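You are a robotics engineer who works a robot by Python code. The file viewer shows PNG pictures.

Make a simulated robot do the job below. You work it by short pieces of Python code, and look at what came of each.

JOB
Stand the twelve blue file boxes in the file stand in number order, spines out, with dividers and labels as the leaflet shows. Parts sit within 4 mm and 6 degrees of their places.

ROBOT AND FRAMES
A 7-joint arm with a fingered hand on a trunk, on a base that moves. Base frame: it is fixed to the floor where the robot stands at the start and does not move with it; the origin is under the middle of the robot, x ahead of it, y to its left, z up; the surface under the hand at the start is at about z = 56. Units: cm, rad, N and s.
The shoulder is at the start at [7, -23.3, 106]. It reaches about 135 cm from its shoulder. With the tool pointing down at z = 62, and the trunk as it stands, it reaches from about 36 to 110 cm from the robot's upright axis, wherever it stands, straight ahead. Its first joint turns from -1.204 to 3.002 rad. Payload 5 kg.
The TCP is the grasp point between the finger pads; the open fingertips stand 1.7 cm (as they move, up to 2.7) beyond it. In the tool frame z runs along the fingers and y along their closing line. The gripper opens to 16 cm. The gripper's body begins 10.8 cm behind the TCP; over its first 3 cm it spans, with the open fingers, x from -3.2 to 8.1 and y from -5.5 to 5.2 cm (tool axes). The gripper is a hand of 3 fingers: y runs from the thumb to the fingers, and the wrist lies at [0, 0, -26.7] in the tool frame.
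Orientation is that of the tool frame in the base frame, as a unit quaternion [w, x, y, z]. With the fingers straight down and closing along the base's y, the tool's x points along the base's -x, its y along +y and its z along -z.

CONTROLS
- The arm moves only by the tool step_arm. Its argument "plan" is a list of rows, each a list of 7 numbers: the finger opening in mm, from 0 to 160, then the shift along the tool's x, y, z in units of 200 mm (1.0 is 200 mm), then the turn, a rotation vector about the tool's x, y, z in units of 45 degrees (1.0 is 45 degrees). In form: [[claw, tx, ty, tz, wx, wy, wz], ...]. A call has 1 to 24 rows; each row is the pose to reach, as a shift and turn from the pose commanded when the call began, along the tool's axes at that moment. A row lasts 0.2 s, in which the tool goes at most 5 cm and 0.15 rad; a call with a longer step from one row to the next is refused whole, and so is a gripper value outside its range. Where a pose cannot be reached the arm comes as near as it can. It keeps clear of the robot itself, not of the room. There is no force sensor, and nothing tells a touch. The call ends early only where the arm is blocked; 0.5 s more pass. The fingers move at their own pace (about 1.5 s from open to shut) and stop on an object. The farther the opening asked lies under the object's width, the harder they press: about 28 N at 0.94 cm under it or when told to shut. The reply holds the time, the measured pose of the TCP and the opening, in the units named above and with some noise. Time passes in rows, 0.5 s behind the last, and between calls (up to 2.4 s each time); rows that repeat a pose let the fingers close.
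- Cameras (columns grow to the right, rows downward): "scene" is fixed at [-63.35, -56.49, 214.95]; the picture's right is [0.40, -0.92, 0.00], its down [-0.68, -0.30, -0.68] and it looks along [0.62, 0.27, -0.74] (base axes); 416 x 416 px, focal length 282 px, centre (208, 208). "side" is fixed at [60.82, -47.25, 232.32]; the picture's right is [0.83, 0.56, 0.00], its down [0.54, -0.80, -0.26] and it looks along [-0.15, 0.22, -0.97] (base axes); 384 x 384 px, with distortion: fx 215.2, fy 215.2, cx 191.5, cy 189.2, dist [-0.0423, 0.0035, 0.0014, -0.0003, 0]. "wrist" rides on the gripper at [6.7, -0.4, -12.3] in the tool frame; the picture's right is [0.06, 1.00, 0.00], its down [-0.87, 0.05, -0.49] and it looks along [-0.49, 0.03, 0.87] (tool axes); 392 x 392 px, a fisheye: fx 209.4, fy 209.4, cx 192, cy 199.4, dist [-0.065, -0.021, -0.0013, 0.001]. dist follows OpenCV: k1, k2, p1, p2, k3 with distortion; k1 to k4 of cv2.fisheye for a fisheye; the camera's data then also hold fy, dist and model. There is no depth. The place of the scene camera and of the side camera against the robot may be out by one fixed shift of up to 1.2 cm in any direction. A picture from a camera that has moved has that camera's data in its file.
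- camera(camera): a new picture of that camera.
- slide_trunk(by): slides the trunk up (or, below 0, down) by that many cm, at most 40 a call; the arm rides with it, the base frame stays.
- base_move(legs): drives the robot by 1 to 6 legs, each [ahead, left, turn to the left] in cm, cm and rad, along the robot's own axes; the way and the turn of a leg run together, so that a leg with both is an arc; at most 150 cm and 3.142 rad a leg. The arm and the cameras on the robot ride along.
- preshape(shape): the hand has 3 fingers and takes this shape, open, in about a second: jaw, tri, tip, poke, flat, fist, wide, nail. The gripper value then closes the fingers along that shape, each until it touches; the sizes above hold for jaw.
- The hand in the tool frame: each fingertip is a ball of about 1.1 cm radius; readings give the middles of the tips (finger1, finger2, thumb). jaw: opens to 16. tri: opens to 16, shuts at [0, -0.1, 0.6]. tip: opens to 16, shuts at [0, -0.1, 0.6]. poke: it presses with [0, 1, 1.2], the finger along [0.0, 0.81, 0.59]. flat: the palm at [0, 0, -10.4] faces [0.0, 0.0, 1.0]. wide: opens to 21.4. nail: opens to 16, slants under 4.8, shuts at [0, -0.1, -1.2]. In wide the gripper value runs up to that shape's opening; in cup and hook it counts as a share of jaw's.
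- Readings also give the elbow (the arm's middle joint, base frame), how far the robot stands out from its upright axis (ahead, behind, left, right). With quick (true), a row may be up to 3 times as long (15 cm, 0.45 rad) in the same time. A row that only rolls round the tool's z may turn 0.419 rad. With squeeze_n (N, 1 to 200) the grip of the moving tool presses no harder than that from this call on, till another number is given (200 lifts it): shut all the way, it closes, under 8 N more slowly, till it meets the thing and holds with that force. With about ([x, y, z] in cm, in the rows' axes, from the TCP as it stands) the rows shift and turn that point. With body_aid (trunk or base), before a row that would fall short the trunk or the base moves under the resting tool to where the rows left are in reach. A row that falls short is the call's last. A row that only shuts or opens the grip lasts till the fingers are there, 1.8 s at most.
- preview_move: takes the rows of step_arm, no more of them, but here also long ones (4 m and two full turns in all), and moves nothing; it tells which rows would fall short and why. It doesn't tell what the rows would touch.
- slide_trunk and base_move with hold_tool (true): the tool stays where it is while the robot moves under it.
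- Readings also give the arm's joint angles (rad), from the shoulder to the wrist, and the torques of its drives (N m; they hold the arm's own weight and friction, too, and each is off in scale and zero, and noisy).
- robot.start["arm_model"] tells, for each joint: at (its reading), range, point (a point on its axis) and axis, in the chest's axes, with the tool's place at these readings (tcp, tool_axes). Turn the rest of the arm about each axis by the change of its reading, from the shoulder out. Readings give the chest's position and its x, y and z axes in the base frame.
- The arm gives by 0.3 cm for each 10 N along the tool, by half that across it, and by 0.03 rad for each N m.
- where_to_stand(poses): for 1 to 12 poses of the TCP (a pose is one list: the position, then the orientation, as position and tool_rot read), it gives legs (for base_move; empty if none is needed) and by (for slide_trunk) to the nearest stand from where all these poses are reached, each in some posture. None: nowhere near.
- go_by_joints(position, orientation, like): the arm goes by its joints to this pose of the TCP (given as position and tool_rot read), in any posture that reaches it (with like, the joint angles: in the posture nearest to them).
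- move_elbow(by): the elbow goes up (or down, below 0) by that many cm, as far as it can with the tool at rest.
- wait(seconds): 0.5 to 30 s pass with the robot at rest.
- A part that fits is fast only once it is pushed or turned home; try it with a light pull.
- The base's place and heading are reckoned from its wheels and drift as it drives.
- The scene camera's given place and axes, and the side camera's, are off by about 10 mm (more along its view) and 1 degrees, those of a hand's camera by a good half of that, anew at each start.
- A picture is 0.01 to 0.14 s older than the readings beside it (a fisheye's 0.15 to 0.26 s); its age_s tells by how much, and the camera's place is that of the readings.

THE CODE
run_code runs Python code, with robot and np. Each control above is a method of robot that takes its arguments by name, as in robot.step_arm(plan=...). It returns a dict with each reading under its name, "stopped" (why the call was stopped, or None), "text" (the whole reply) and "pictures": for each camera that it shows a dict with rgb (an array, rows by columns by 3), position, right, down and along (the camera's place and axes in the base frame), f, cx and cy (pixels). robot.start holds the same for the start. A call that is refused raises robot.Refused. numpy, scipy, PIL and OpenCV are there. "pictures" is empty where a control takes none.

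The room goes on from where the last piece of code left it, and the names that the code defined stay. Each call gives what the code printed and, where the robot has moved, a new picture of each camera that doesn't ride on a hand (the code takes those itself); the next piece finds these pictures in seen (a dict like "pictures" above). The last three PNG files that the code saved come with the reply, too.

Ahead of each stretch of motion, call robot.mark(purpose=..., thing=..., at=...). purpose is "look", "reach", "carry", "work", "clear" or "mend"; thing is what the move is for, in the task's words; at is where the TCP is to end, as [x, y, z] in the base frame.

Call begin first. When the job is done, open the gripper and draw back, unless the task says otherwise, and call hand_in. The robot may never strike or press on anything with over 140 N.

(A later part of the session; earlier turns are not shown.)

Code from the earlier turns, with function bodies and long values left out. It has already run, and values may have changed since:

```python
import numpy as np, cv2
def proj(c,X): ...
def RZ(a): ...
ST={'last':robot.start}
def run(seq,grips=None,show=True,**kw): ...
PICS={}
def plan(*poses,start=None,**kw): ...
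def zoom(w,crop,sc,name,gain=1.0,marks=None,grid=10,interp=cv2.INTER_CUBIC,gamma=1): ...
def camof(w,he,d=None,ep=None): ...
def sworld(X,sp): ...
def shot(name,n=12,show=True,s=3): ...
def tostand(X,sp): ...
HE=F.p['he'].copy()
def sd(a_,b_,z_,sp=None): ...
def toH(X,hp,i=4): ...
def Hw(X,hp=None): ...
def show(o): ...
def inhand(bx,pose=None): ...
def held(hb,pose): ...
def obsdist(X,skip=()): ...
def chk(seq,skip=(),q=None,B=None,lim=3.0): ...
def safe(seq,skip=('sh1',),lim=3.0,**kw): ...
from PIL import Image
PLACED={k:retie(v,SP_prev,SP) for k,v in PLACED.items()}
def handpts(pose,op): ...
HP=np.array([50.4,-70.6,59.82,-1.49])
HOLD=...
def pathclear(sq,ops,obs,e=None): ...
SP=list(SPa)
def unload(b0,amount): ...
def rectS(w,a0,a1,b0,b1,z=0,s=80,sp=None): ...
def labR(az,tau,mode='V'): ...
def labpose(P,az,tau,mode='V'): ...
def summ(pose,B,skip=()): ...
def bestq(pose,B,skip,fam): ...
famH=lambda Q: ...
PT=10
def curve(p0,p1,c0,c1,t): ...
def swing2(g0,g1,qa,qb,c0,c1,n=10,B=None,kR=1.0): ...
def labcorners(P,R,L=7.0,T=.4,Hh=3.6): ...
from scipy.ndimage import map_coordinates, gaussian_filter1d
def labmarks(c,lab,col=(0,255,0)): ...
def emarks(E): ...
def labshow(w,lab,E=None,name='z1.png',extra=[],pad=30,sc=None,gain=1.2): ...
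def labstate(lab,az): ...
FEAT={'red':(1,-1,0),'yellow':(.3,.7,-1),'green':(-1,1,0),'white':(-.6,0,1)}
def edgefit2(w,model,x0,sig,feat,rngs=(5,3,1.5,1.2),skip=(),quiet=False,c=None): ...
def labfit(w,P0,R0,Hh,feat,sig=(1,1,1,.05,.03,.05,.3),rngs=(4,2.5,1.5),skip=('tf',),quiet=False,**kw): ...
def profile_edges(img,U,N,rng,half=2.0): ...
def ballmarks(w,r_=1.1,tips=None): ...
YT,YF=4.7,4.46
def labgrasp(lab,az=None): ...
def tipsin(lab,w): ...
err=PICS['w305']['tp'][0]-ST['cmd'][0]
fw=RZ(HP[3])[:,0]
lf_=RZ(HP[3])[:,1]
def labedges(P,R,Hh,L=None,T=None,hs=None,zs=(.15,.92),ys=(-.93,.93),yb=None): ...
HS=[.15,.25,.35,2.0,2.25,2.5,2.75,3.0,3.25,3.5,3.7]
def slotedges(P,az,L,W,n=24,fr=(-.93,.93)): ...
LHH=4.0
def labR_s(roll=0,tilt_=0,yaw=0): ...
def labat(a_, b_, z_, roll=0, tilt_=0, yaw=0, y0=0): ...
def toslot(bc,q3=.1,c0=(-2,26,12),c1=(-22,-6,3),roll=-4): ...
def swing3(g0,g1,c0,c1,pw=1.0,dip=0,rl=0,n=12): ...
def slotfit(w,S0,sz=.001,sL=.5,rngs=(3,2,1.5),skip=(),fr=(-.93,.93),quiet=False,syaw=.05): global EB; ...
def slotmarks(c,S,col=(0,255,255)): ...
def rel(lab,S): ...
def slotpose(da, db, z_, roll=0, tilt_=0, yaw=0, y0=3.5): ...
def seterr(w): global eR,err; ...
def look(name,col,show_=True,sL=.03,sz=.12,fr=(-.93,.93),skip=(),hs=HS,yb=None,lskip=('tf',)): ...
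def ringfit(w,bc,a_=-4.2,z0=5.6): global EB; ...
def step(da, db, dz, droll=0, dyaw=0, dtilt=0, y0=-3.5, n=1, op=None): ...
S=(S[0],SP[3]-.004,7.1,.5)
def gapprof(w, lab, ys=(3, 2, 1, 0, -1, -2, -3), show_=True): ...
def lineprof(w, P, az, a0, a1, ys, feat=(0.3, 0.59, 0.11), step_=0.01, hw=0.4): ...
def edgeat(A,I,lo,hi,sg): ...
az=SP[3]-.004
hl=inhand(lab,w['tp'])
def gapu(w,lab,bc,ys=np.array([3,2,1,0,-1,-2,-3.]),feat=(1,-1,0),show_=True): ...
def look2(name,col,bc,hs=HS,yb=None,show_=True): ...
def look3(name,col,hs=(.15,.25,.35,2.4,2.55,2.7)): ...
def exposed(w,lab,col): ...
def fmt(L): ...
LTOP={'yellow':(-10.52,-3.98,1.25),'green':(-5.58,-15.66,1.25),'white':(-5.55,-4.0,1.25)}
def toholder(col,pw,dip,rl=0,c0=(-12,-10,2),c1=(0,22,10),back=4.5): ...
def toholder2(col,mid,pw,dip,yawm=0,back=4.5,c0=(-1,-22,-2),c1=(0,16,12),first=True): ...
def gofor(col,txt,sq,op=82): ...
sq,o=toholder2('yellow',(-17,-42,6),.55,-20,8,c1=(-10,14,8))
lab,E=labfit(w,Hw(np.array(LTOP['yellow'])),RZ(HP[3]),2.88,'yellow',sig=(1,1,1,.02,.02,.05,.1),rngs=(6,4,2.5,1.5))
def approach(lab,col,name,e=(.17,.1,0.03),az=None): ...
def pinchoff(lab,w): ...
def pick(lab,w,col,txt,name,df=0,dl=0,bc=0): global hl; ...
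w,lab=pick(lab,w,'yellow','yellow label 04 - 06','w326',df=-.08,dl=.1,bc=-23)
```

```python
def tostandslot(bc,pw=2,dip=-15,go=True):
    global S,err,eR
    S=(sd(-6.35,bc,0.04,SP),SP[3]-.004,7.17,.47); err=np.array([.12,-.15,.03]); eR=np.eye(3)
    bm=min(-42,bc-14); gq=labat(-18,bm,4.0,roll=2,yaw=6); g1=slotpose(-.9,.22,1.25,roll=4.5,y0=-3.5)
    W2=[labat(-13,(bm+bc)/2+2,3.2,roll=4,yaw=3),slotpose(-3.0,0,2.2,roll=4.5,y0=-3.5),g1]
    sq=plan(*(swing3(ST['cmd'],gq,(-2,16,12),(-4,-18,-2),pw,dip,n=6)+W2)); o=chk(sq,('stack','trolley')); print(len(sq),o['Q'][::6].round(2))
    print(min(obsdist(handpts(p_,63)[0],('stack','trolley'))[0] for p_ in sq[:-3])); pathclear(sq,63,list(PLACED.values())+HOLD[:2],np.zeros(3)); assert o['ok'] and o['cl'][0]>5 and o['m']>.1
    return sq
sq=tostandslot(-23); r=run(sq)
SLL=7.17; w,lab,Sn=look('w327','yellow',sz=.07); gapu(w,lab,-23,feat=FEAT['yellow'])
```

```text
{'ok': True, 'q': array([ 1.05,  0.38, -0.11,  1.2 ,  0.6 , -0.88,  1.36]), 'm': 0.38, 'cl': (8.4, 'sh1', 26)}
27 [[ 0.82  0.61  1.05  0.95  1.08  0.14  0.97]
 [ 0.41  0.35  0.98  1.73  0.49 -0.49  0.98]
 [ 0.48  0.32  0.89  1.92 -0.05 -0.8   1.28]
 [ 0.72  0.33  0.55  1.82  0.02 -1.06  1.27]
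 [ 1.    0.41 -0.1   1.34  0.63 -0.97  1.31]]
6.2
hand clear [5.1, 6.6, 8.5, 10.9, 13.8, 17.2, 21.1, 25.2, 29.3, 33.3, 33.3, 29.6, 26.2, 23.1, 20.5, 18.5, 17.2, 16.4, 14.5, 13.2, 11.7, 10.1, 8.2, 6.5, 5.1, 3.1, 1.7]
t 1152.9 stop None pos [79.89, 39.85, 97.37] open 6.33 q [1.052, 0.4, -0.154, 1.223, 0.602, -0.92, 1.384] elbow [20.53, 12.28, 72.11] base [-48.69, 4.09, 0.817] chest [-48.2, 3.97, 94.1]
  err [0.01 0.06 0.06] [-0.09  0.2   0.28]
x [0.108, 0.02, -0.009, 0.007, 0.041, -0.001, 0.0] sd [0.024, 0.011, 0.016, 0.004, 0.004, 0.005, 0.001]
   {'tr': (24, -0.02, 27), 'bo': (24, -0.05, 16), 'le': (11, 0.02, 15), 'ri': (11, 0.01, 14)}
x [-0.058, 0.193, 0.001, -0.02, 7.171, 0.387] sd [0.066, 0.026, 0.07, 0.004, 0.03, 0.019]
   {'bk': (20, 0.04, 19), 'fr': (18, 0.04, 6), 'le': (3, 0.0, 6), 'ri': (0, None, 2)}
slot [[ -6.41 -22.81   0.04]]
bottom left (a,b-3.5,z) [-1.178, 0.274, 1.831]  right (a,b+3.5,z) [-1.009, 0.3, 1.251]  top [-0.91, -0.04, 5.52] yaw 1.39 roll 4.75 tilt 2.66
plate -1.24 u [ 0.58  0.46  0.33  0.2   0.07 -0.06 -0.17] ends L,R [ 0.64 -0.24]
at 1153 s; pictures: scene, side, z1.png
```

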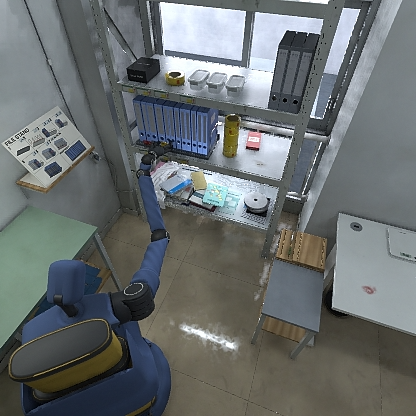

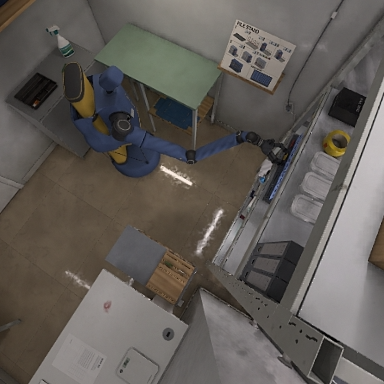

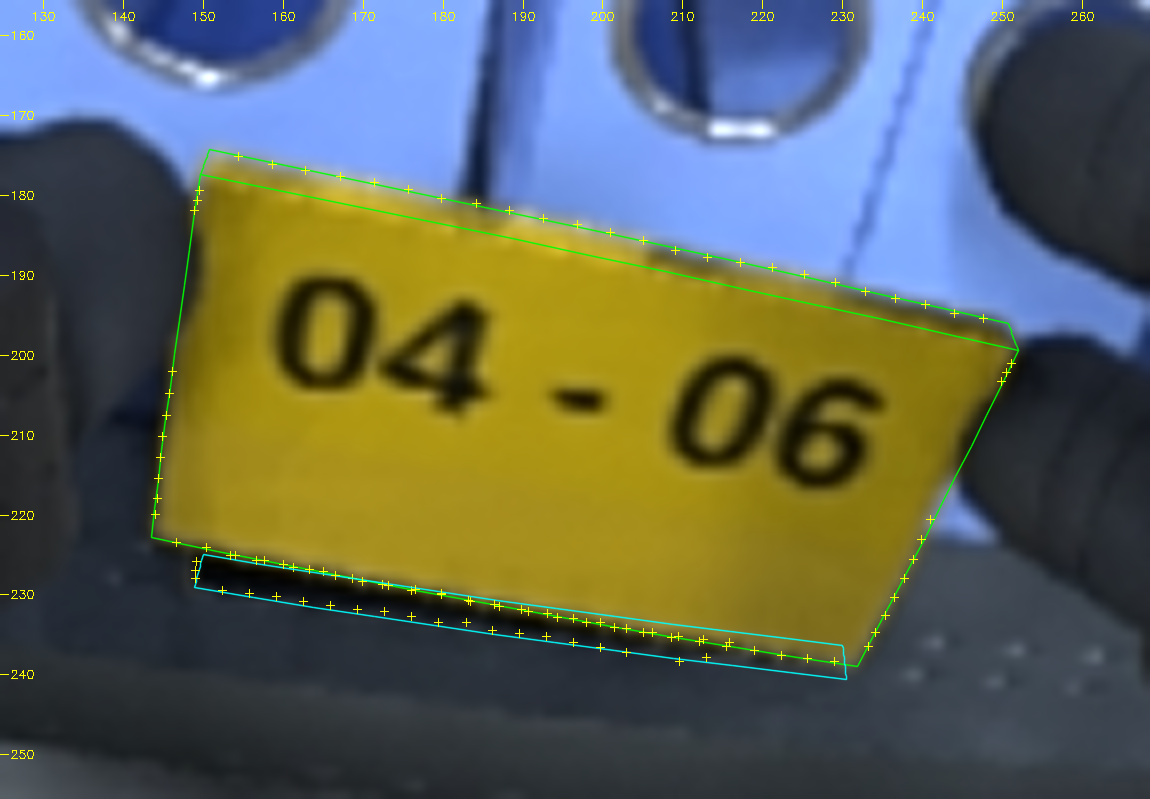

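```python
P=sd(-6.35,-23,0,SP); A,I=lineprof(w,P,az,-2.6,.6,np.array([5,4,3,2,1,0,-1,-2,-3,-4,-5,-6.]),step_=.1)
print('  '+' '.join('%4.1f'%a for a in A))
for i in I: print('  '+' '.join('%4d'%v for v in i))
im=rectS(w,-10.5,-4.5,-16,-31,s=70); Image.fromarray(np.clip(im*3.2,0,255).astype(np.uint8)).save('z1.png')
```

```text
-2.6 -2.5 -2.4 -2.3 -2.2 -2.1 -2.0 -1.9 -1.8 -1.7 -1.6 -1.5 -1.4 -1.3 -1.2 -1.1 -1.0 -0.9 -0.8 -0.7 -0.6 -0.5 -0.4 -0.3 -0.2 -0.1  0.0  0.1  0.2  0.3  0.4  0.5
    21   16   17   18   18   19   20   20   21   22   23   24   23   21   21   21   21   21   21   21   21   21   21   22   22   21   21   20   20   20   20   20
    20   16   17   18   18   19   20   21   22   23   24   24   23   20   20   21   21   21   21   21   21   21   21   21   19   16   15   14   13   16   28   45
    18   16   18   19   19   20   21   23   24   25   26   26   26   23   22   22   22   23   23   22   22   22   22   22   17    8    4    3    8   28   51   65
    21   19   20   21   21   22   23   24   26   27   28   29   30   27   24   23   23   23   23   23   23   22   22   22   17   10    5    7   23   44   63   69
    22   20   21   22   22   23   24   25   26   27   28   29   29   27   24   24   24   24   24   24   24   23   22   22   18   11    9   17   37   58   66   68
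    26   21   23   23   23   24   25   26   27   28   29   30   31   26   23   23   23   23   24   23   23   23   22   21   17    9   11   31   52   65   68   66
    31   23   23   24   24   25   26   27   28   29   29   30   31   28   25   24   25   25   24   23   22   21   20   20   17   16   28   50   63   65   66   65
    33   22   23   23   23   24   25   26   26   27   29   30   30   29   28   28   27   27   26   25   25   25   25   26   23   26   39   53   59   58   58   58
    30   21   21   22   22   23   24   24   25   25   26   27   29   29   29   29   30   29   28   27   28   27   26   28   32   40   49   53   53   53   53   53
    33   25   24   24   24   25   26   26   27   28   28   28   29   31   32   32   32   32   32   32   32   32   33   34   35   33   32   32   34   36   37   38
    35   25   25   26   26   26   27   27   28   29   30   30   32   35   37   38   37   37   36   35   35   34   34   35   37   35   34   35   35   36   35   34
    36   25   23   24   24   25   26   26   27   27   28   29   30   32   33   34   34   34   34   34   34   34   34   35   36   36   36   36   37   37   36   35
at 1153 s; pictures: z1.png
```

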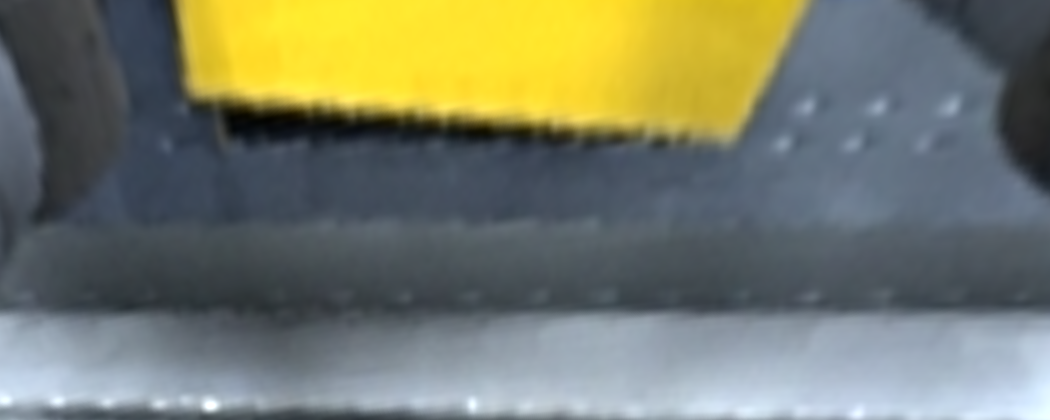

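```python
def gapu(w,lab,bc,ys=np.array([3,2,1,0,-1,-2,-3.]),feat=(1,-1,0),show_=True):
    P=sd(-6.35,bc,0,SP); az=SP[3]-.002; A,I=lineprof(w,P,az,-3.4,1.6,ys); _,Ic=lineprof(w,P,az,-3.4,1.6,ys,feat=feat)
    yb=np.arange(-5,5.1,1); Ab,Ib=lineprof(w,P,az,-3.4,-1.9,yb); pb=np.array([edgeat(Ab,i,-3.1,-2.15,-1) for i in Ib]); cb=np.polyfit(yb,pb,1)
    le=np.array([edgeat(A,i,-.9,1.5,1) for i in Ic]); sf=np.array([edgeat(A,i,cb[1]+2.1,cb[1]+2.65,-1) for i in I]); good=(le-sf>.3)&(ys>=0)
    s0=np.mean((sf-cb[0]*ys)[good]) if good.any() else np.nan; u=le-(s0+cb[0]*ys)-.035
    print('base edge %.3f slope %.2f deg | slot front %.3f (from base %.3f)'%(cb[1],-np.degrees(cb[0]),s0,s0-cb[1]),sf.round(2),'u',u.round(2),'ends L,R',np.polyval(np.polyfit(ys,u,1),[3.5,-3.5]).round(3)); return u,s0,cb
for nm in ('w315','w316','w318','w319','w320'): _=gapu(PICS[nm],None,-8)
u,s0,cb=gapu(w,lab,-23,feat=FEAT['yellow'])
hl=inhand(lab,w['tp']); S=(sd(-6.35+s0+.235,-22.81,0.04,SP),SP[3]-.002,7.17,.47); rel(lab,S)
c=camof(w,HE); d=(lab[0]+lab[1]@[-.2,-3.5,-4]-np.array(c['position']))@RZ(S[1]); print('ray',d/-d[2])
```

```text
base edge -2.678 slope 1.29 deg | slot front -0.151 (from base 2.527) [-0.18 -0.18 -0.2  -0.18 -0.22 -0.18 -0.2 ] u [0.76 0.66 0.57 0.47 0.37 0.28 0.2 ] ends L,R [0.8  0.15]
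base edge -2.697 slope 0.87 deg | slot front -0.207 (from base 2.490) [-0.21 -0.23 -0.23 -0.24 -0.26 -0.3  -0.27] u [0.6  0.5  0.4  0.29 0.19 0.11 0.04] ends L,R [ 0.64 -0.03]
base edge -2.462 slope 0.78 deg | slot front 0.055 (from base 2.517) [0.05 0.04 0.02 0.03 0.03 0.02 0.03] u [0.55 0.5  0.45 0.38 0.34 0.29 0.23] ends L,R [0.58 0.2 ]
base edge -2.698 slope 0.88 deg | slot front -0.135 (from base 2.562) [-0.18 -0.2  -0.23 -0.26 -0.1  -0.27 -0.19] u [ 0.31  0.23  0.14  0.05 -0.04 -0.13 -0.16] ends L,R [ 0.35 -0.23]
base edge -2.867 slope 0.51 deg | slot front nan (from base nan) [-0.39 -0.4  -0.39 -0.38 -0.45 -0.39 -0.41] u [nan nan nan nan nan nan nan] ends L,R [nan nan]
base edge -2.669 slope 0.57 deg | slot front -0.141 (from base 2.527) [-0.15 -0.14 -0.16 -0.17 -0.24 -0.24 -0.53] u [0.52 0.44 0.35 0.26 0.17 0.08 0.01] ends L,R [ 0.56 -0.04]
bottom left (a,b-3.5,z) [-1.243, 0.303, 1.832]  right (a,b+3.5,z) [-1.231, 0.327, 1.252]  top [-1.06, -0.02, 5.52] yaw 0.10 roll 4.75 tilt 2.55
ray [ 0.91 -0.41 -1.  ]
at 1153 s; pictures: none, as the robot has not moved
```

```python
def gapu(w,lab,bc,ys=np.array([3,2,1,0,-1,-2,-3.]),feat=(1,-1,0),show_=True,s0=None):
    P=sd(-6.35,bc,0,SP); az=SP[3]-.003; A,I=lineprof(w,P,az,-3.4,1.6,ys); _,Ic=lineprof(w,P,az,-3.4,1.6,ys,feat=feat)
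    pb=np.mean([edgeat(A,i,-3.1,-2.15,-1) for i in I[:4]])
    le=np.array([edgeat(A,i,-.9,1.5,1) for i in Ic]); sf=np.array([edgeat(A,i,pb+2.1,pb+2.7,-1) for i in I]); good=(le-sf>.33)&(ys>=0)
    s0=np.mean(sf[good]) if good.any() else pb+2.5; u=le-s0-.035; e_=np.polyval(np.polyfit(ys,u,1),[3.5,-3.5])
    print('base %.3f slot front %.3f (%.3f)'%(pb,s0,s0-pb),sf.round(2),'u',u.round(2),'ends L,R',e_.round(3)); return u,s0,e_
def look4(name,col,bc,hs=HS,yb=None,fit=True):
    global S,hl
    w=shot(name,show=False); l0=held(hl,w['tp']); ft=FEAT[col] if not isinstance(FEAT[col],dict) else FEAT[col]['bo']
    lab,E=labfit(w,l0[0],l0[1],LHH,col,sig=(.1,.1,.2,.05,.04,.02,.001),hs=hs,yb=yb,rngs=(5,3,2,1.5)); u,s0,e_=gapu(w,lab,bc,feat=ft); E2={}
    Sn=(sd(-6.35+s0+.235,tostand(S[0],SP)[0][1],0.04,SP),SP[3]-.003,7.17,.47)
    if fit:
        Sf,E2=slotfit(w,Sn,sz=.07,sL=.03,fr=(.2,.93),skip=('bk',),syaw=.001,rngs=(3,2,1.5)); print('slot fit',tostand(Sf[0],SP).round(2)); rel(lab,Sf); Sn=(sd(-6.35+s0+.235,tostand(Sf[0],SP)[0][1],0.04,SP),)+Sn[1:]
    S=Sn; rel(lab,S); print('tips',tipsin(lab,w))
    labshow(w,lab,E,extra=slotmarks(camof(w,HE),S)+emarks(E2),pad=18,gain=1.6); zoom(w,(130,205,250,255),10,'z2.png',gain=2.2); return w,lab
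r=run(step(.45,-.05,-.38,dtilt=-.7)+step(.92,-.1,-.8,dtilt=-1.5)); w,lab=look4('w328','yellow',-23)
```

```text
t 1153.7 stop None pos [80.72, 39.72, 96.56] open 6.33 q [1.04, 0.407, -0.15, 1.206, 0.574, -0.866, 1.421] elbow [20.59, 11.89, 71.25] base [-48.69, 4.1, 0.815] chest [-48.25, 3.97, 94.26]
  err [ 0.02 -0.06  0.06] [ 0.01 -0.1   0.19]
x [0.022, 0.003, -0.012, -0.002, 0.002, -0.002, -0.0] sd [0.024, 0.011, 0.015, 0.004, 0.004, 0.005, 0.001]
   {'tr': (24, -0.01, 26), 'bo': (24, 0.0, 14), 'le': (11, 0.01, 14), 'ri': (11, -0.0, 14)}
base -2.821 slot front -0.280 (2.541) [-0.29 -0.27 -0.29 -0.28 -0.28 -0.29 -0.29] u [0.93 0.86 0.78 0.69 0.62 0.54 0.46] ends L,R [0.97 0.42]
x [0.06, -0.283, -0.103, -0.0, 7.138, 0.47] sd [0.069, 0.015, 0.051, 0.001, 0.026, 0.1]
   {'fr': (24, -0.0, 6), 'le': (3, 0.13, 8), 'ri': (3, 0.26, 7)}
slot fit [[ -6.34 -23.09  -0.06]]
bottom left (a,b-3.5,z) [-0.183, 0.349, 1.146]  right (a,b+3.5,z) [-0.165, 0.373, 0.562]  top [-0.11, 0.03, 4.84] yaw 0.14 roll 4.78 tilt 0.95
bottom left (a,b-3.5,z) [-0.123, 0.349, 1.043]  right (a,b+3.5,z) [-0.106, 0.373, 0.459]  top [-0.05, 0.03, 4.74] yaw 0.14 roll 4.78 tilt 0.95
tips [[0.28, -3.55, 1.88], [0.03, -4.3, -1.01], [-0.18, 4.59, -1.1]]
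at 1154 s; pictures: scene, side, z1.png, z2.png
```

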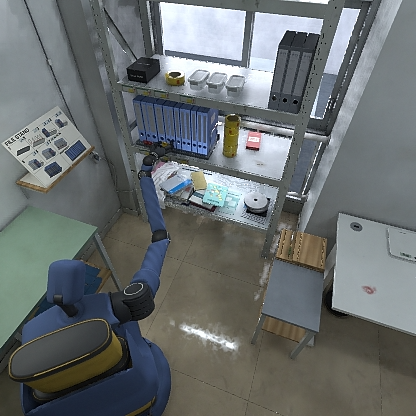

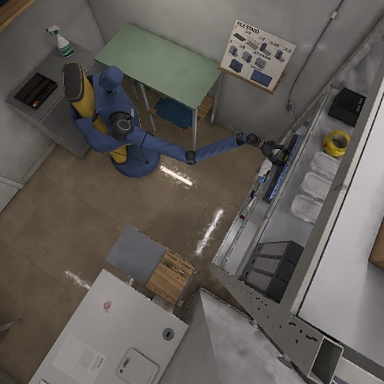

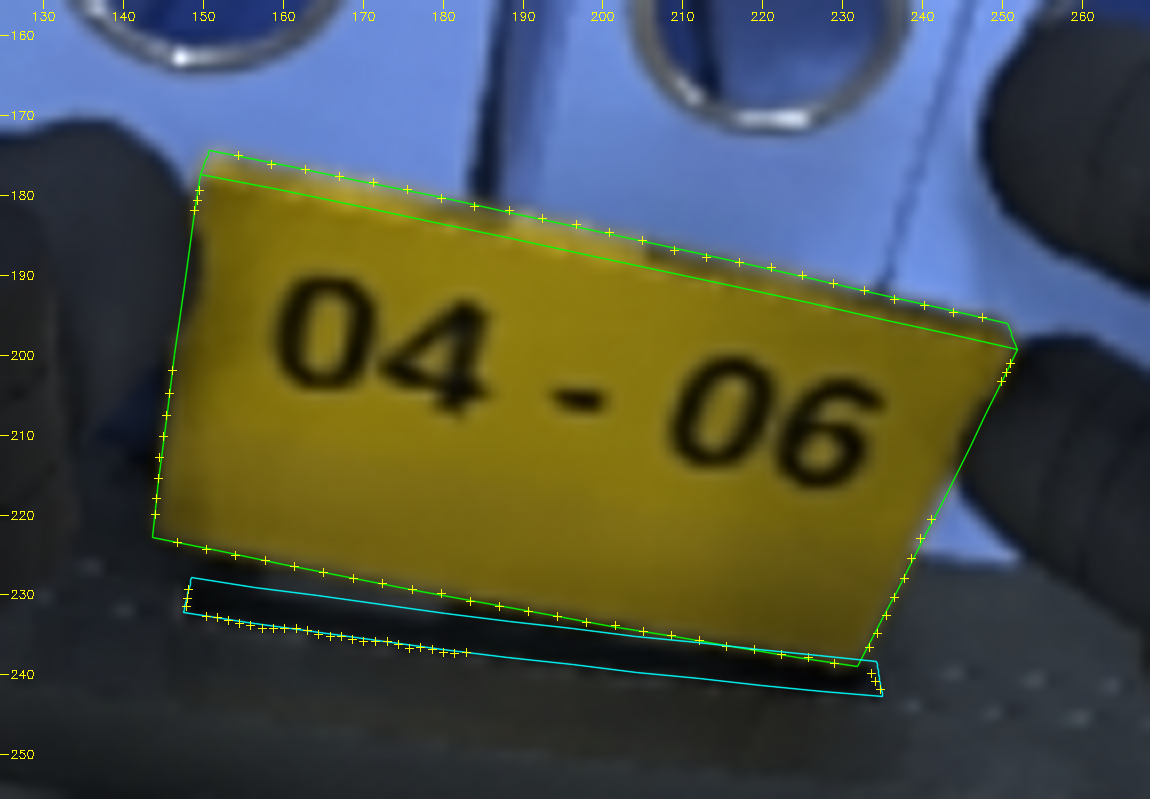

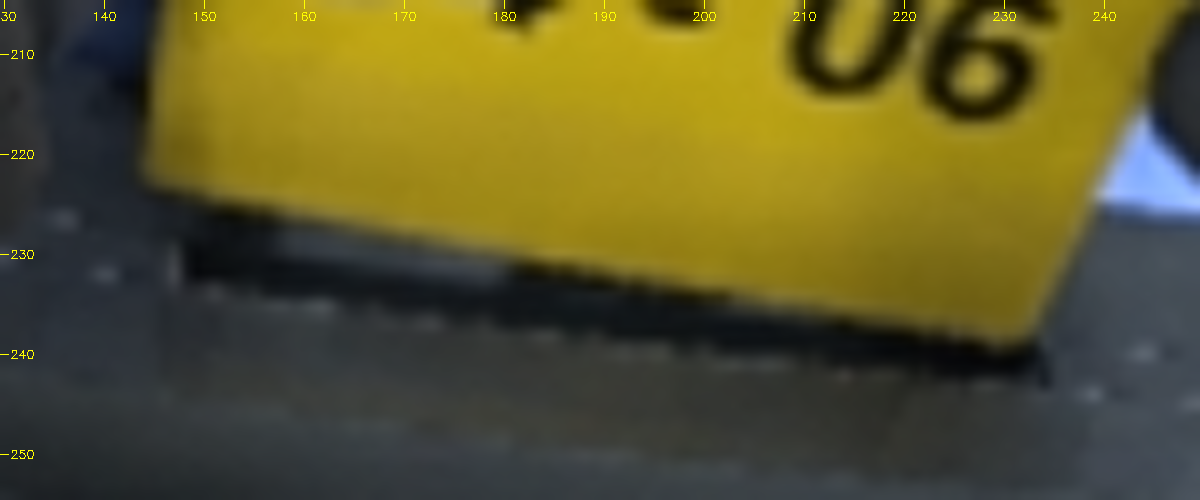

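```python
r=run(step(-.02,-.1,-.28)); w,lab=look4('w329','yellow',-23)
```

```text
t 1154.1 stop None pos [80.66, 39.7, 96.16] open 6.33 q [1.037, 0.405, -0.147, 1.206, 0.571, -0.864, 1.422] elbow [20.31, 11.65, 71.27] base [-48.69, 4.1, 0.815] chest [-48.23, 3.98, 94.25]
  err [-0.03  0.03 -0.06] [ 0.02 -0.09  0.35]
x [0.018, 0.001, -0.008, -0.001, 0.003, -0.001, -0.0] sd [0.024, 0.01, 0.015, 0.003, 0.004, 0.005, 0.001]
   {'tr': (24, -0.01, 26), 'bo': (24, 0.0, 13), 'le': (11, 0.03, 13), 'ri': (11, -0.04, 13)}
base -3.022 slot front -0.503 (2.519) [-0.49 -0.51 -0.51 -0.5  -0.5  -0.49 -0.51] u [0.82 0.74 0.68 0.58 0.5  0.43 0.37] ends L,R [0.85 0.32]
x [0.071, 0.096, -0.119, 0.0, 7.134, 0.47] sd [0.081, 0.037, 0.068, 0.001, 0.03, 0.1]
   {'fr': (24, 0.03, 6), 'le': (1, 1.03, 3), 'ri': (3, 0.13, 7)}
slot fit [[ -6.55 -23.    -0.08]]
bottom left (a,b-3.5,z) [0.069, 0.202, 0.777]  right (a,b+3.5,z) [0.105, 0.227, 0.19]  top [0.16, -0.12, 4.47] yaw 0.29 roll 4.80 tilt 1.01
bottom left (a,b-3.5,z) [0.141, 0.203, 0.657]  right (a,b+3.5,z) [0.176, 0.227, 0.071]  top [0.23, -0.12, 4.35] yaw 0.29 roll 4.80 tilt 1.01
tips [[0.28, -3.55, 1.88], [0.03, -4.3, -1.02], [-0.17, 4.59, -1.11]]
at 1154 s; pictures: scene, side, z1.png, z2.png
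```

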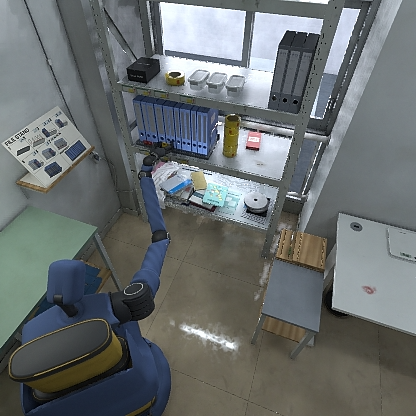

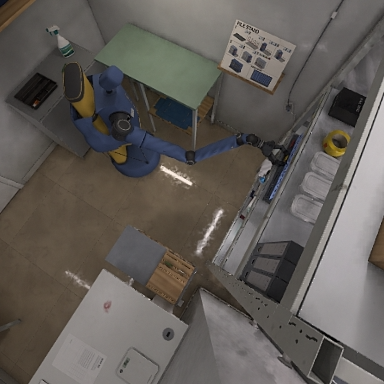

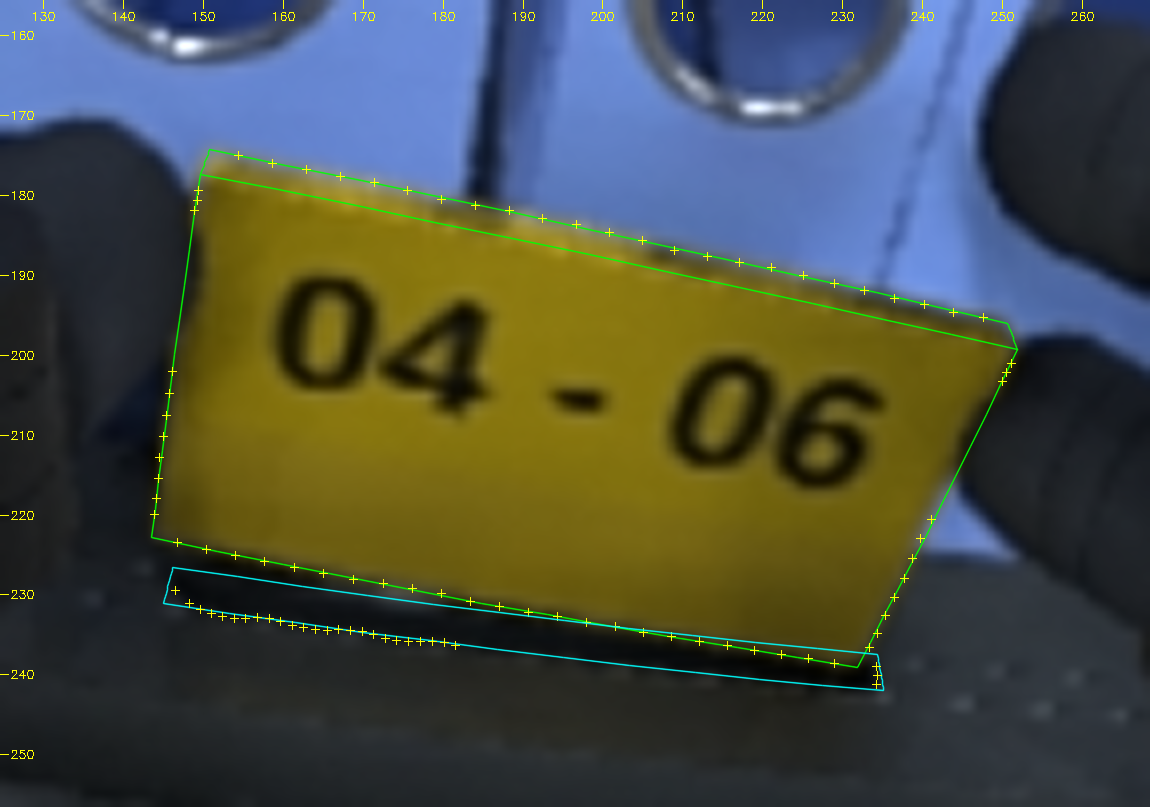

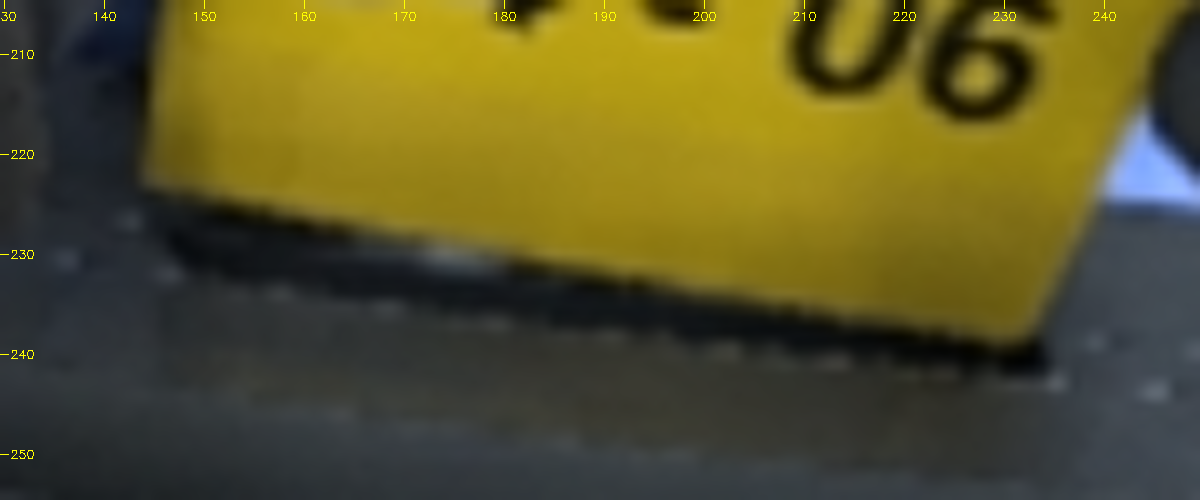

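```python
def paperz(w,bc,a_=-4.2):
    c=camof(w,HE); img=np.asarray(w['rgb'],np.float32)@np.array([0,0,1],np.float32); Z=np.arange(8.6,10.8,.01)
    zz,bb=np.meshgrid(Z,np.linspace(bc-.7,bc+.7,21),indexing='ij'); U=proj(c,sworld(np.c_[np.full(zz.size,a_),bb.ravel(),zz.ravel()],SP))
    I=map_coordinates(img,[U[:,1],U[:,0]],order=3).reshape(zz.shape).mean(1); return edgeat(Z,I,9.0,10.4,-1)
def heights(nm,col,bcs,hs=HS,yb=None,h0=None):
    w=PICS[nm]; l0=held(h0 or hl,w['tp']); l_,_=labfit(w,l0[0],l0[1],LHH,col,sig=(.3,.3,.3,.1,.1,.03,.001),hs=hs,yb=yb,quiet=True,rngs=(6,4,2,1.5))
    C=tostand(np.array([[0,3.5,-4],[0,-3.5,-4]])@l_[1].T+l_[0],SP); pz=np.array([paperz(w,b_) for b_ in bcs]); cz=tostand(camof(w,HE)['position'],SP)[0]
    print(nm,'cam a,z',cz[[0,2]].round(2),'paper z',pz.round(3),'corners z L,R',C[:,2].round(3),'paper-corner L,R',(pz[0]-C[:,2]).round(3)); return pz[0]-C[:,2]
for nm,kw in (('w312',{}),('w313',{}),('w315',{}),('w316',{}),('w317',{}),('w318',{}),('w319',dict(hs=HS[:-3],yb=(.3,.93))),('w320',dict(hs=HS[:-4],yb=(.45,.93)))): heights(nm,'red',(-8,-12.8,-3.0),**kw)
for nm in ('w327','w328','w329'): heights(nm,'yellow',(-24.05,-27.7,-19))
```

```text
w312 cam a,z [-17.53  11.9 ] paper z [9.78 9.79 9.77] corners z L,R [0.67 1.19] paper-corner L,R [9.11 8.59]
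w313 cam a,z [-17.41  10.9 ] paper z [9.56 9.57 9.55] corners z L,R [0.08 0.21] paper-corner L,R [9.49 9.36]
w315 cam a,z [-17.48  12.17] paper z [9.76 9.77 9.74] corners z L,R [1.17 0.61] paper-corner L,R [8.59 9.15]
w316 cam a,z [-17.45  11.74] paper z [9.65 9.66 9.64] corners z L,R [0.84 0.25] paper-corner L,R [8.81 9.4 ]
w317 cam a,z [-17.15  11.17] paper z [9.58 9.59 9.55] corners z L,R [0.26 0.03] paper-corner L,R [9.32 9.55]
w318 cam a,z [-16.97  11.53] paper z [9.89 9.9  9.87] corners z L,R [0.61 0.36] paper-corner L,R [9.28 9.53]
w319 cam a,z [-17.25  11.29] paper z [9.79 9.8  9.77] corners z L,R [ 0.45 -0.08] paper-corner L,R [9.34 9.86]
w320 cam a,z [-17.31  11.04] paper z [9.67 9.68 9.65] corners z L,R [ 0.2  -0.33] paper-corner L,R [ 9.47 10.  ]
w327 cam a,z [-18.52  13.16] paper z [9.76 9.77 9.75] corners z L,R [1.86 1.28] paper-corner L,R [7.9  8.48]
w328 cam a,z [-17.89  12.04] paper z [9.73 9.73 9.72] corners z L,R [1.08 0.5 ] paper-corner L,R [8.64 9.23]
w329 cam a,z [-17.84  11.65] paper z [9.48 9.49 9.47] corners z L,R [0.7  0.11] paper-corner L,R [8.79 9.37]
at 1154 s; pictures: none, as the robot has not moved
```

```python
def state(name,col,bc,pb,hs=HS,yb=None,show_=True):
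    global hl
    w=shot(name,show=False); l0=held(hl,w['tp']); ft=FEAT[col] if not isinstance(FEAT[col],dict) else FEAT[col]['bo']
    lab,E=labfit(w,l0[0],l0[1],LHH,col,sig=(.1,.1,.2,.05,.04,.02,.001),hs=hs,yb=yb,rngs=(5,3,2,1.5)); u,s0,e_=gapu(w,lab,bc,feat=ft)
    C=tostand(np.array([[0,3.5,-4],[0,-3.5,-4]])@lab[1].T+lab[0],SP); z=9.53-(paperz(w,pb)-C[:,2]); c=camof(w,HE); d=(lab[0]+lab[1]@[-.2,-3.5,-4]-np.array(c['position']))@RZ(SP[3]); k_=-d[0]/d[2]
    uL=np.polyval(np.polyfit([3,2,1],u[:3],1),2); R=RZ(SP[3]-.003).T@lab[1]; z2=z[0]+(z[1]-z[0])*1.5/7
    print('corner heights L,R',z.round(2),'k %.2f'%k_,'delta* R %.3f  (at y=2: %.3f)'%(e_[1]-k_*z[1],uL-k_*z2),'yaw %.2f roll %.2f tilt %.2f'%(np.degrees(np.arctan2(-R[0,1],R[1,1])),np.degrees(R[2,1]),np.degrees(R[0,2])),'tips',tipsin(lab,w))
    if show_: labshow(w,lab,E,pad=22,gain=1.6); zoom(w,(130,200,250,250),10,'z2.png',gain=2.2)
    return w,lab
r=run(step(-.06,0,-.1)+step(-.06,0,-.25)+step(-.06,0,-.4)); w,lab=state('w330','yellow',-23,-24.05,hs=HS[:-3],yb=(.3,.93))
```

```text
t 1155.0 stop None pos [80.76, 39.68, 95.79] open 6.33 q [1.031, 0.403, -0.145, 1.206, 0.571, -0.859, 1.424] elbow [20.36, 11.88, 70.63] base [-48.69, 4.1, 0.815] chest [-48.24, 3.98, 94.25]
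  err [ 0.13  0.01 -0.03] [ 0.02 -0.09  0.35]
x [0.024, -0.007, -0.011, 0.002, 0.01, 0.003, -0.0] sd [0.03, 0.011, 0.018, 0.004, 0.006, 0.007, 0.001]
   {'tr': (24, -0.01, 25), 'bo': (24, -0.01, 12), 'le': (8, 0.03, 13), 'ri': (8, -0.01, 12)}
base -2.980 slot front -0.391 (2.589) [-0.39 -0.42 -0.44 -0.46 -0.9  -0.77 -0.41] u [ 0.33  0.25  0.19  0.12  0.04 -0.04 -0.03] ends L,R [ 0.35 -0.1 ]
corner heights L,R [ 0.26 -0.35] k 0.97 delta* R 0.236  (at y=2: 0.137) yaw 0.57 roll 4.98 tilt 1.45 tips [[0.25, -3.53, 1.89], [0.01, -4.29, -1.0], [-0.15, 4.59, -1.12]]
at 1155 s; pictures: scene, side, z1.png, z2.png
```

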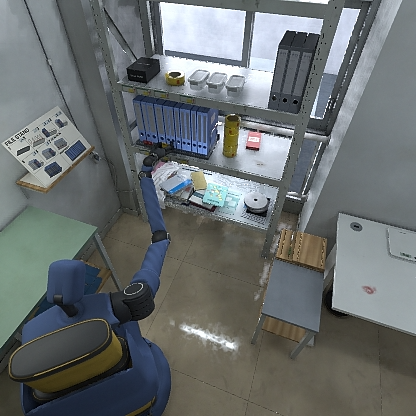

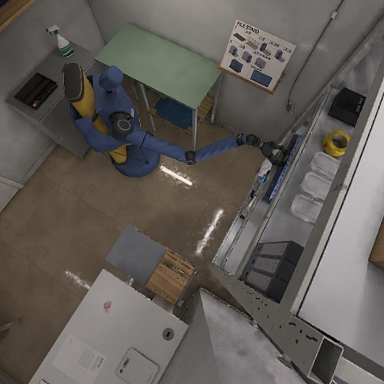

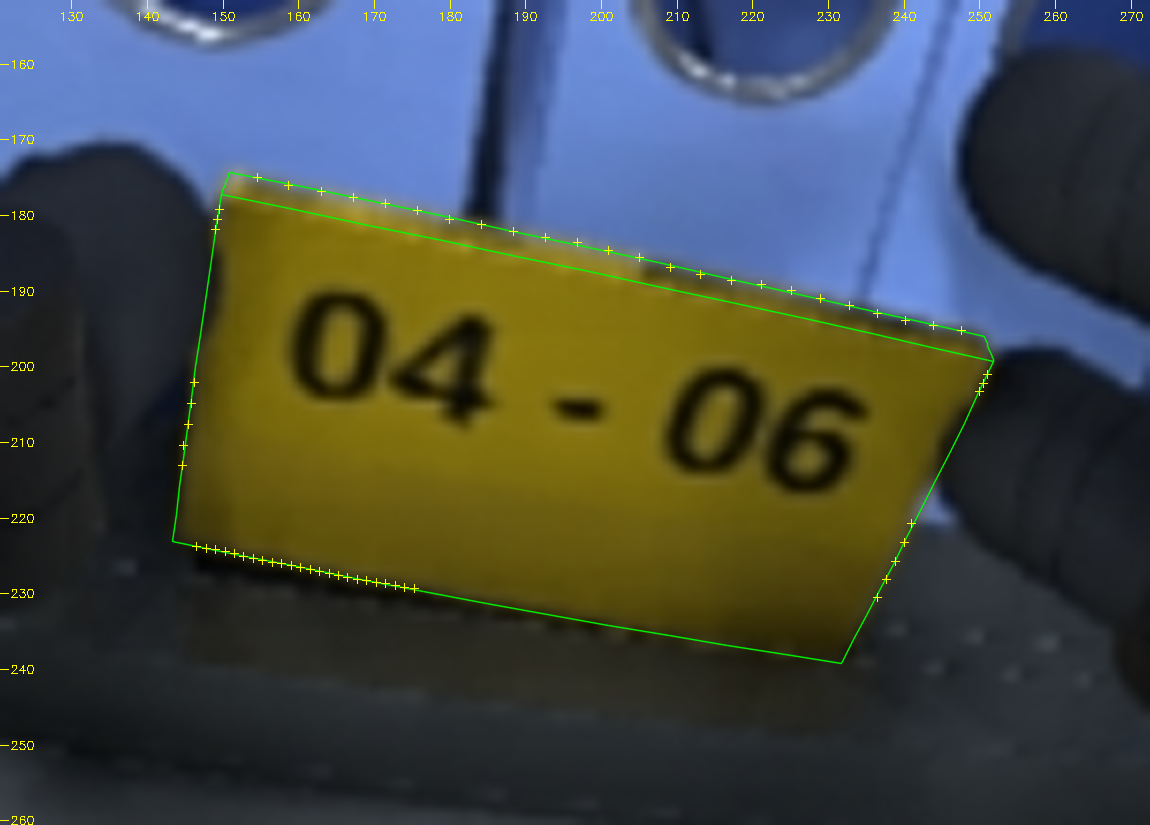

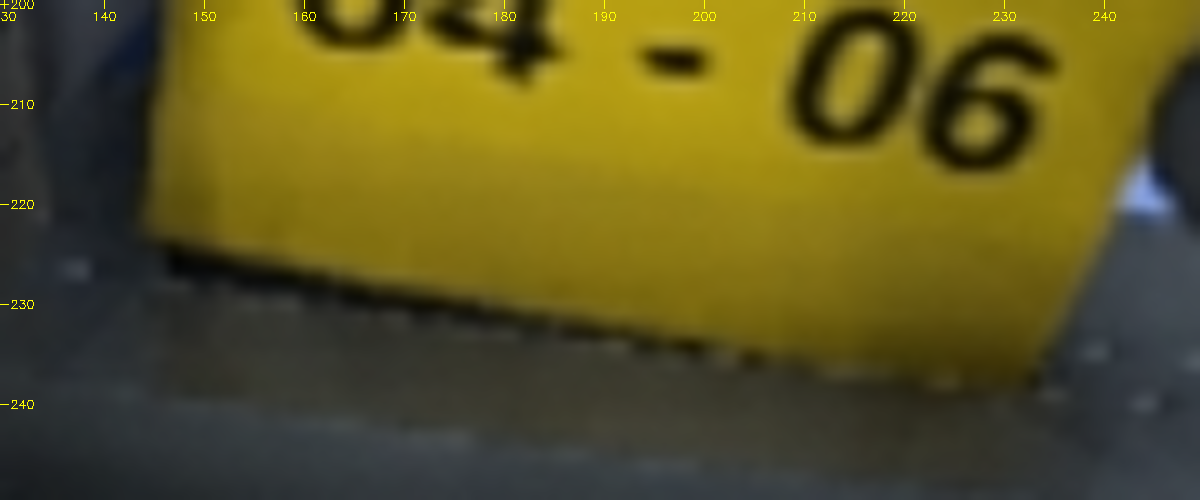

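```python
import inspect
w,lab=look3('w331','yellow')
zoom(w,(100,150,290,300),6,'z2.png',gain=1.8)
```

```text
x [0.012, -0.004, -0.005, 0.001, 0.002, 0.0, 0.0] sd [0.024, 0.009, 0.014, 0.003, 0.009, 0.005, 0.001]
   {'tr': (24, -0.0, 25), 'le': (6, 0.02, 14), 'ri': (6, 0.01, 12)}
bottom left (a,b-3.5,z) [0.145, 0.259, 0.312]  right (a,b+3.5,z) [0.196, 0.284, -0.287]  top [0.24, -0.07, 4.0] yaw 0.42 roll 4.90 tilt 1.00
tips [[0.28, -3.54, 1.88], [0.03, -4.29, -1.01], [-0.15, 4.59, -1.12]]
at 1155 s; pictures: z1.png, z2.png
```

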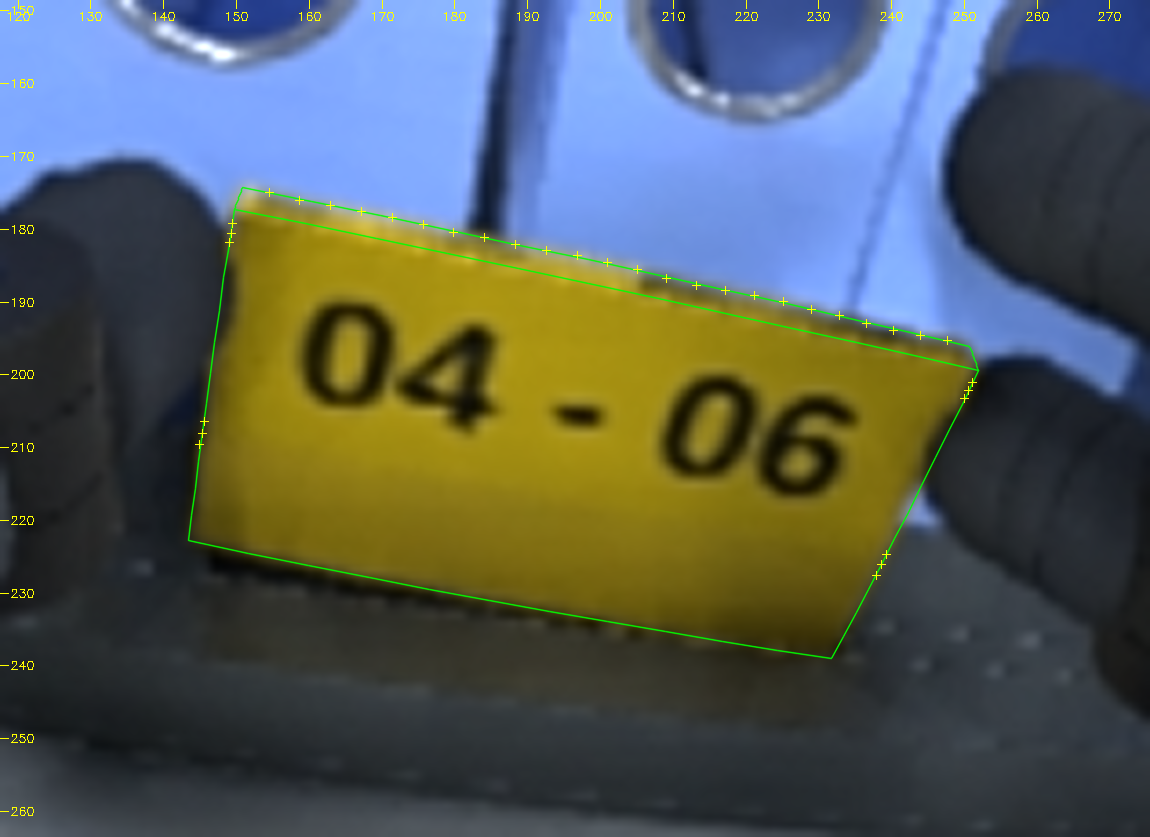

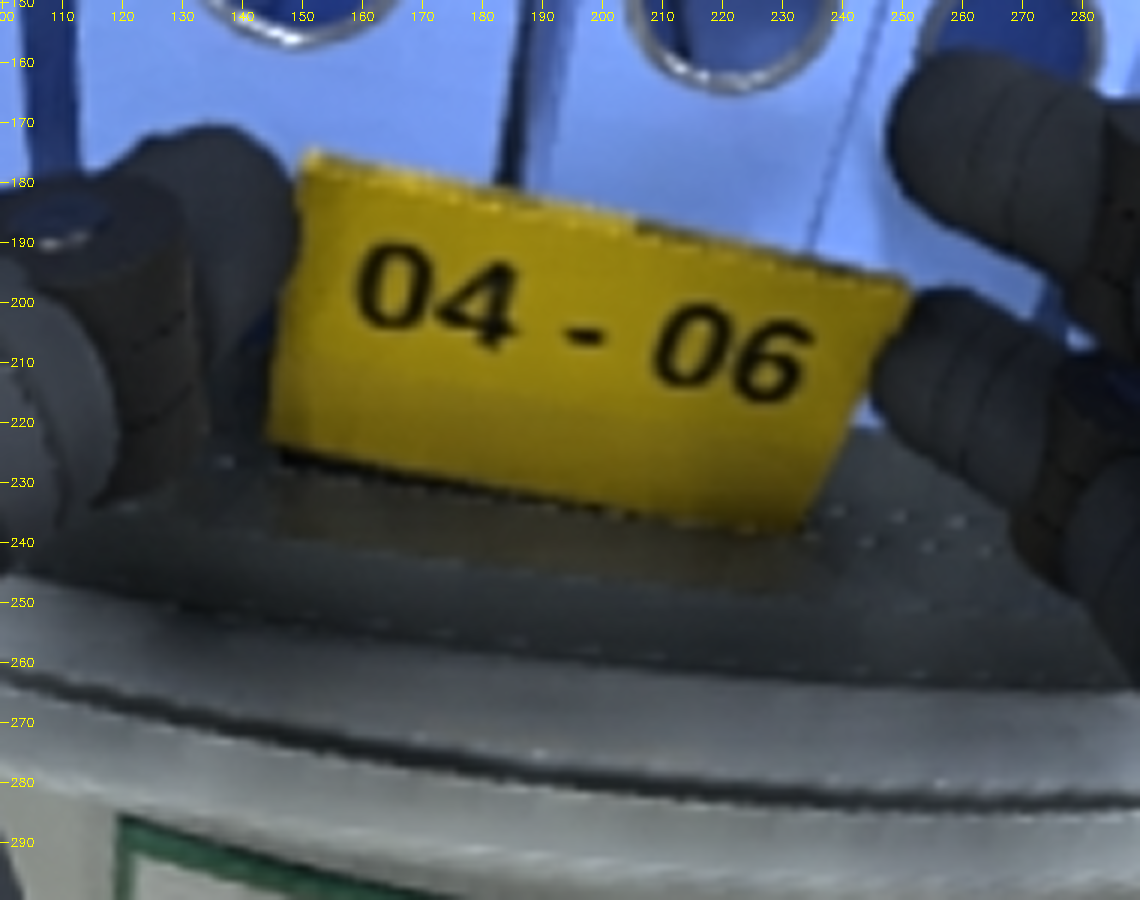

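```python
col='yellow'; bc=-23
robot.mark(purpose='work',thing='yellow label 04 - 06',at=[float(x) for x in step(0,-.25,-.9)[0][0]])
r=run(step(0,-.12,-.04)+step(0,-.23,-.1))
w,lab=look3('w332',col)
zoom(w,(130,200,250,250),10,'z2.png',gain=2.2)
```

```text
t 1155.7 stop None pos [80.69, 39.39, 95.81] open 6.32 q [1.026, 0.407, -0.14, 1.213, 0.567, -0.86, 1.424] elbow [20.45, 11.54, 70.56] base [-48.69, 4.1, 0.815] chest [-48.25, 3.98, 94.25]
  err [ 0.04 -0.05  0.09] [ 0.02 -0.09  0.35]
x [0.015, -0.003, -0.004, 0.0, 0.003, 0.0, 0.0] sd [0.024, 0.009, 0.014, 0.003, 0.009, 0.004, 0.001]
   {'tr': (24, 0.0, 26), 'le': (6, -0.01, 13), 'ri': (6, 0.02, 13)}
bottom left (a,b-3.5,z) [0.101, -0.089, 0.246]  right (a,b+3.5,z) [0.155, -0.063, -0.349]  top [0.2, -0.42, 3.93] yaw 0.45 roll 4.87 tilt 0.99
tips [[0.28, -3.54, 1.88], [0.03, -4.29, -1.02], [-0.16, 4.59, -1.12]]
at 1156 s; pictures: scene, side, z1.png, z2.png
```

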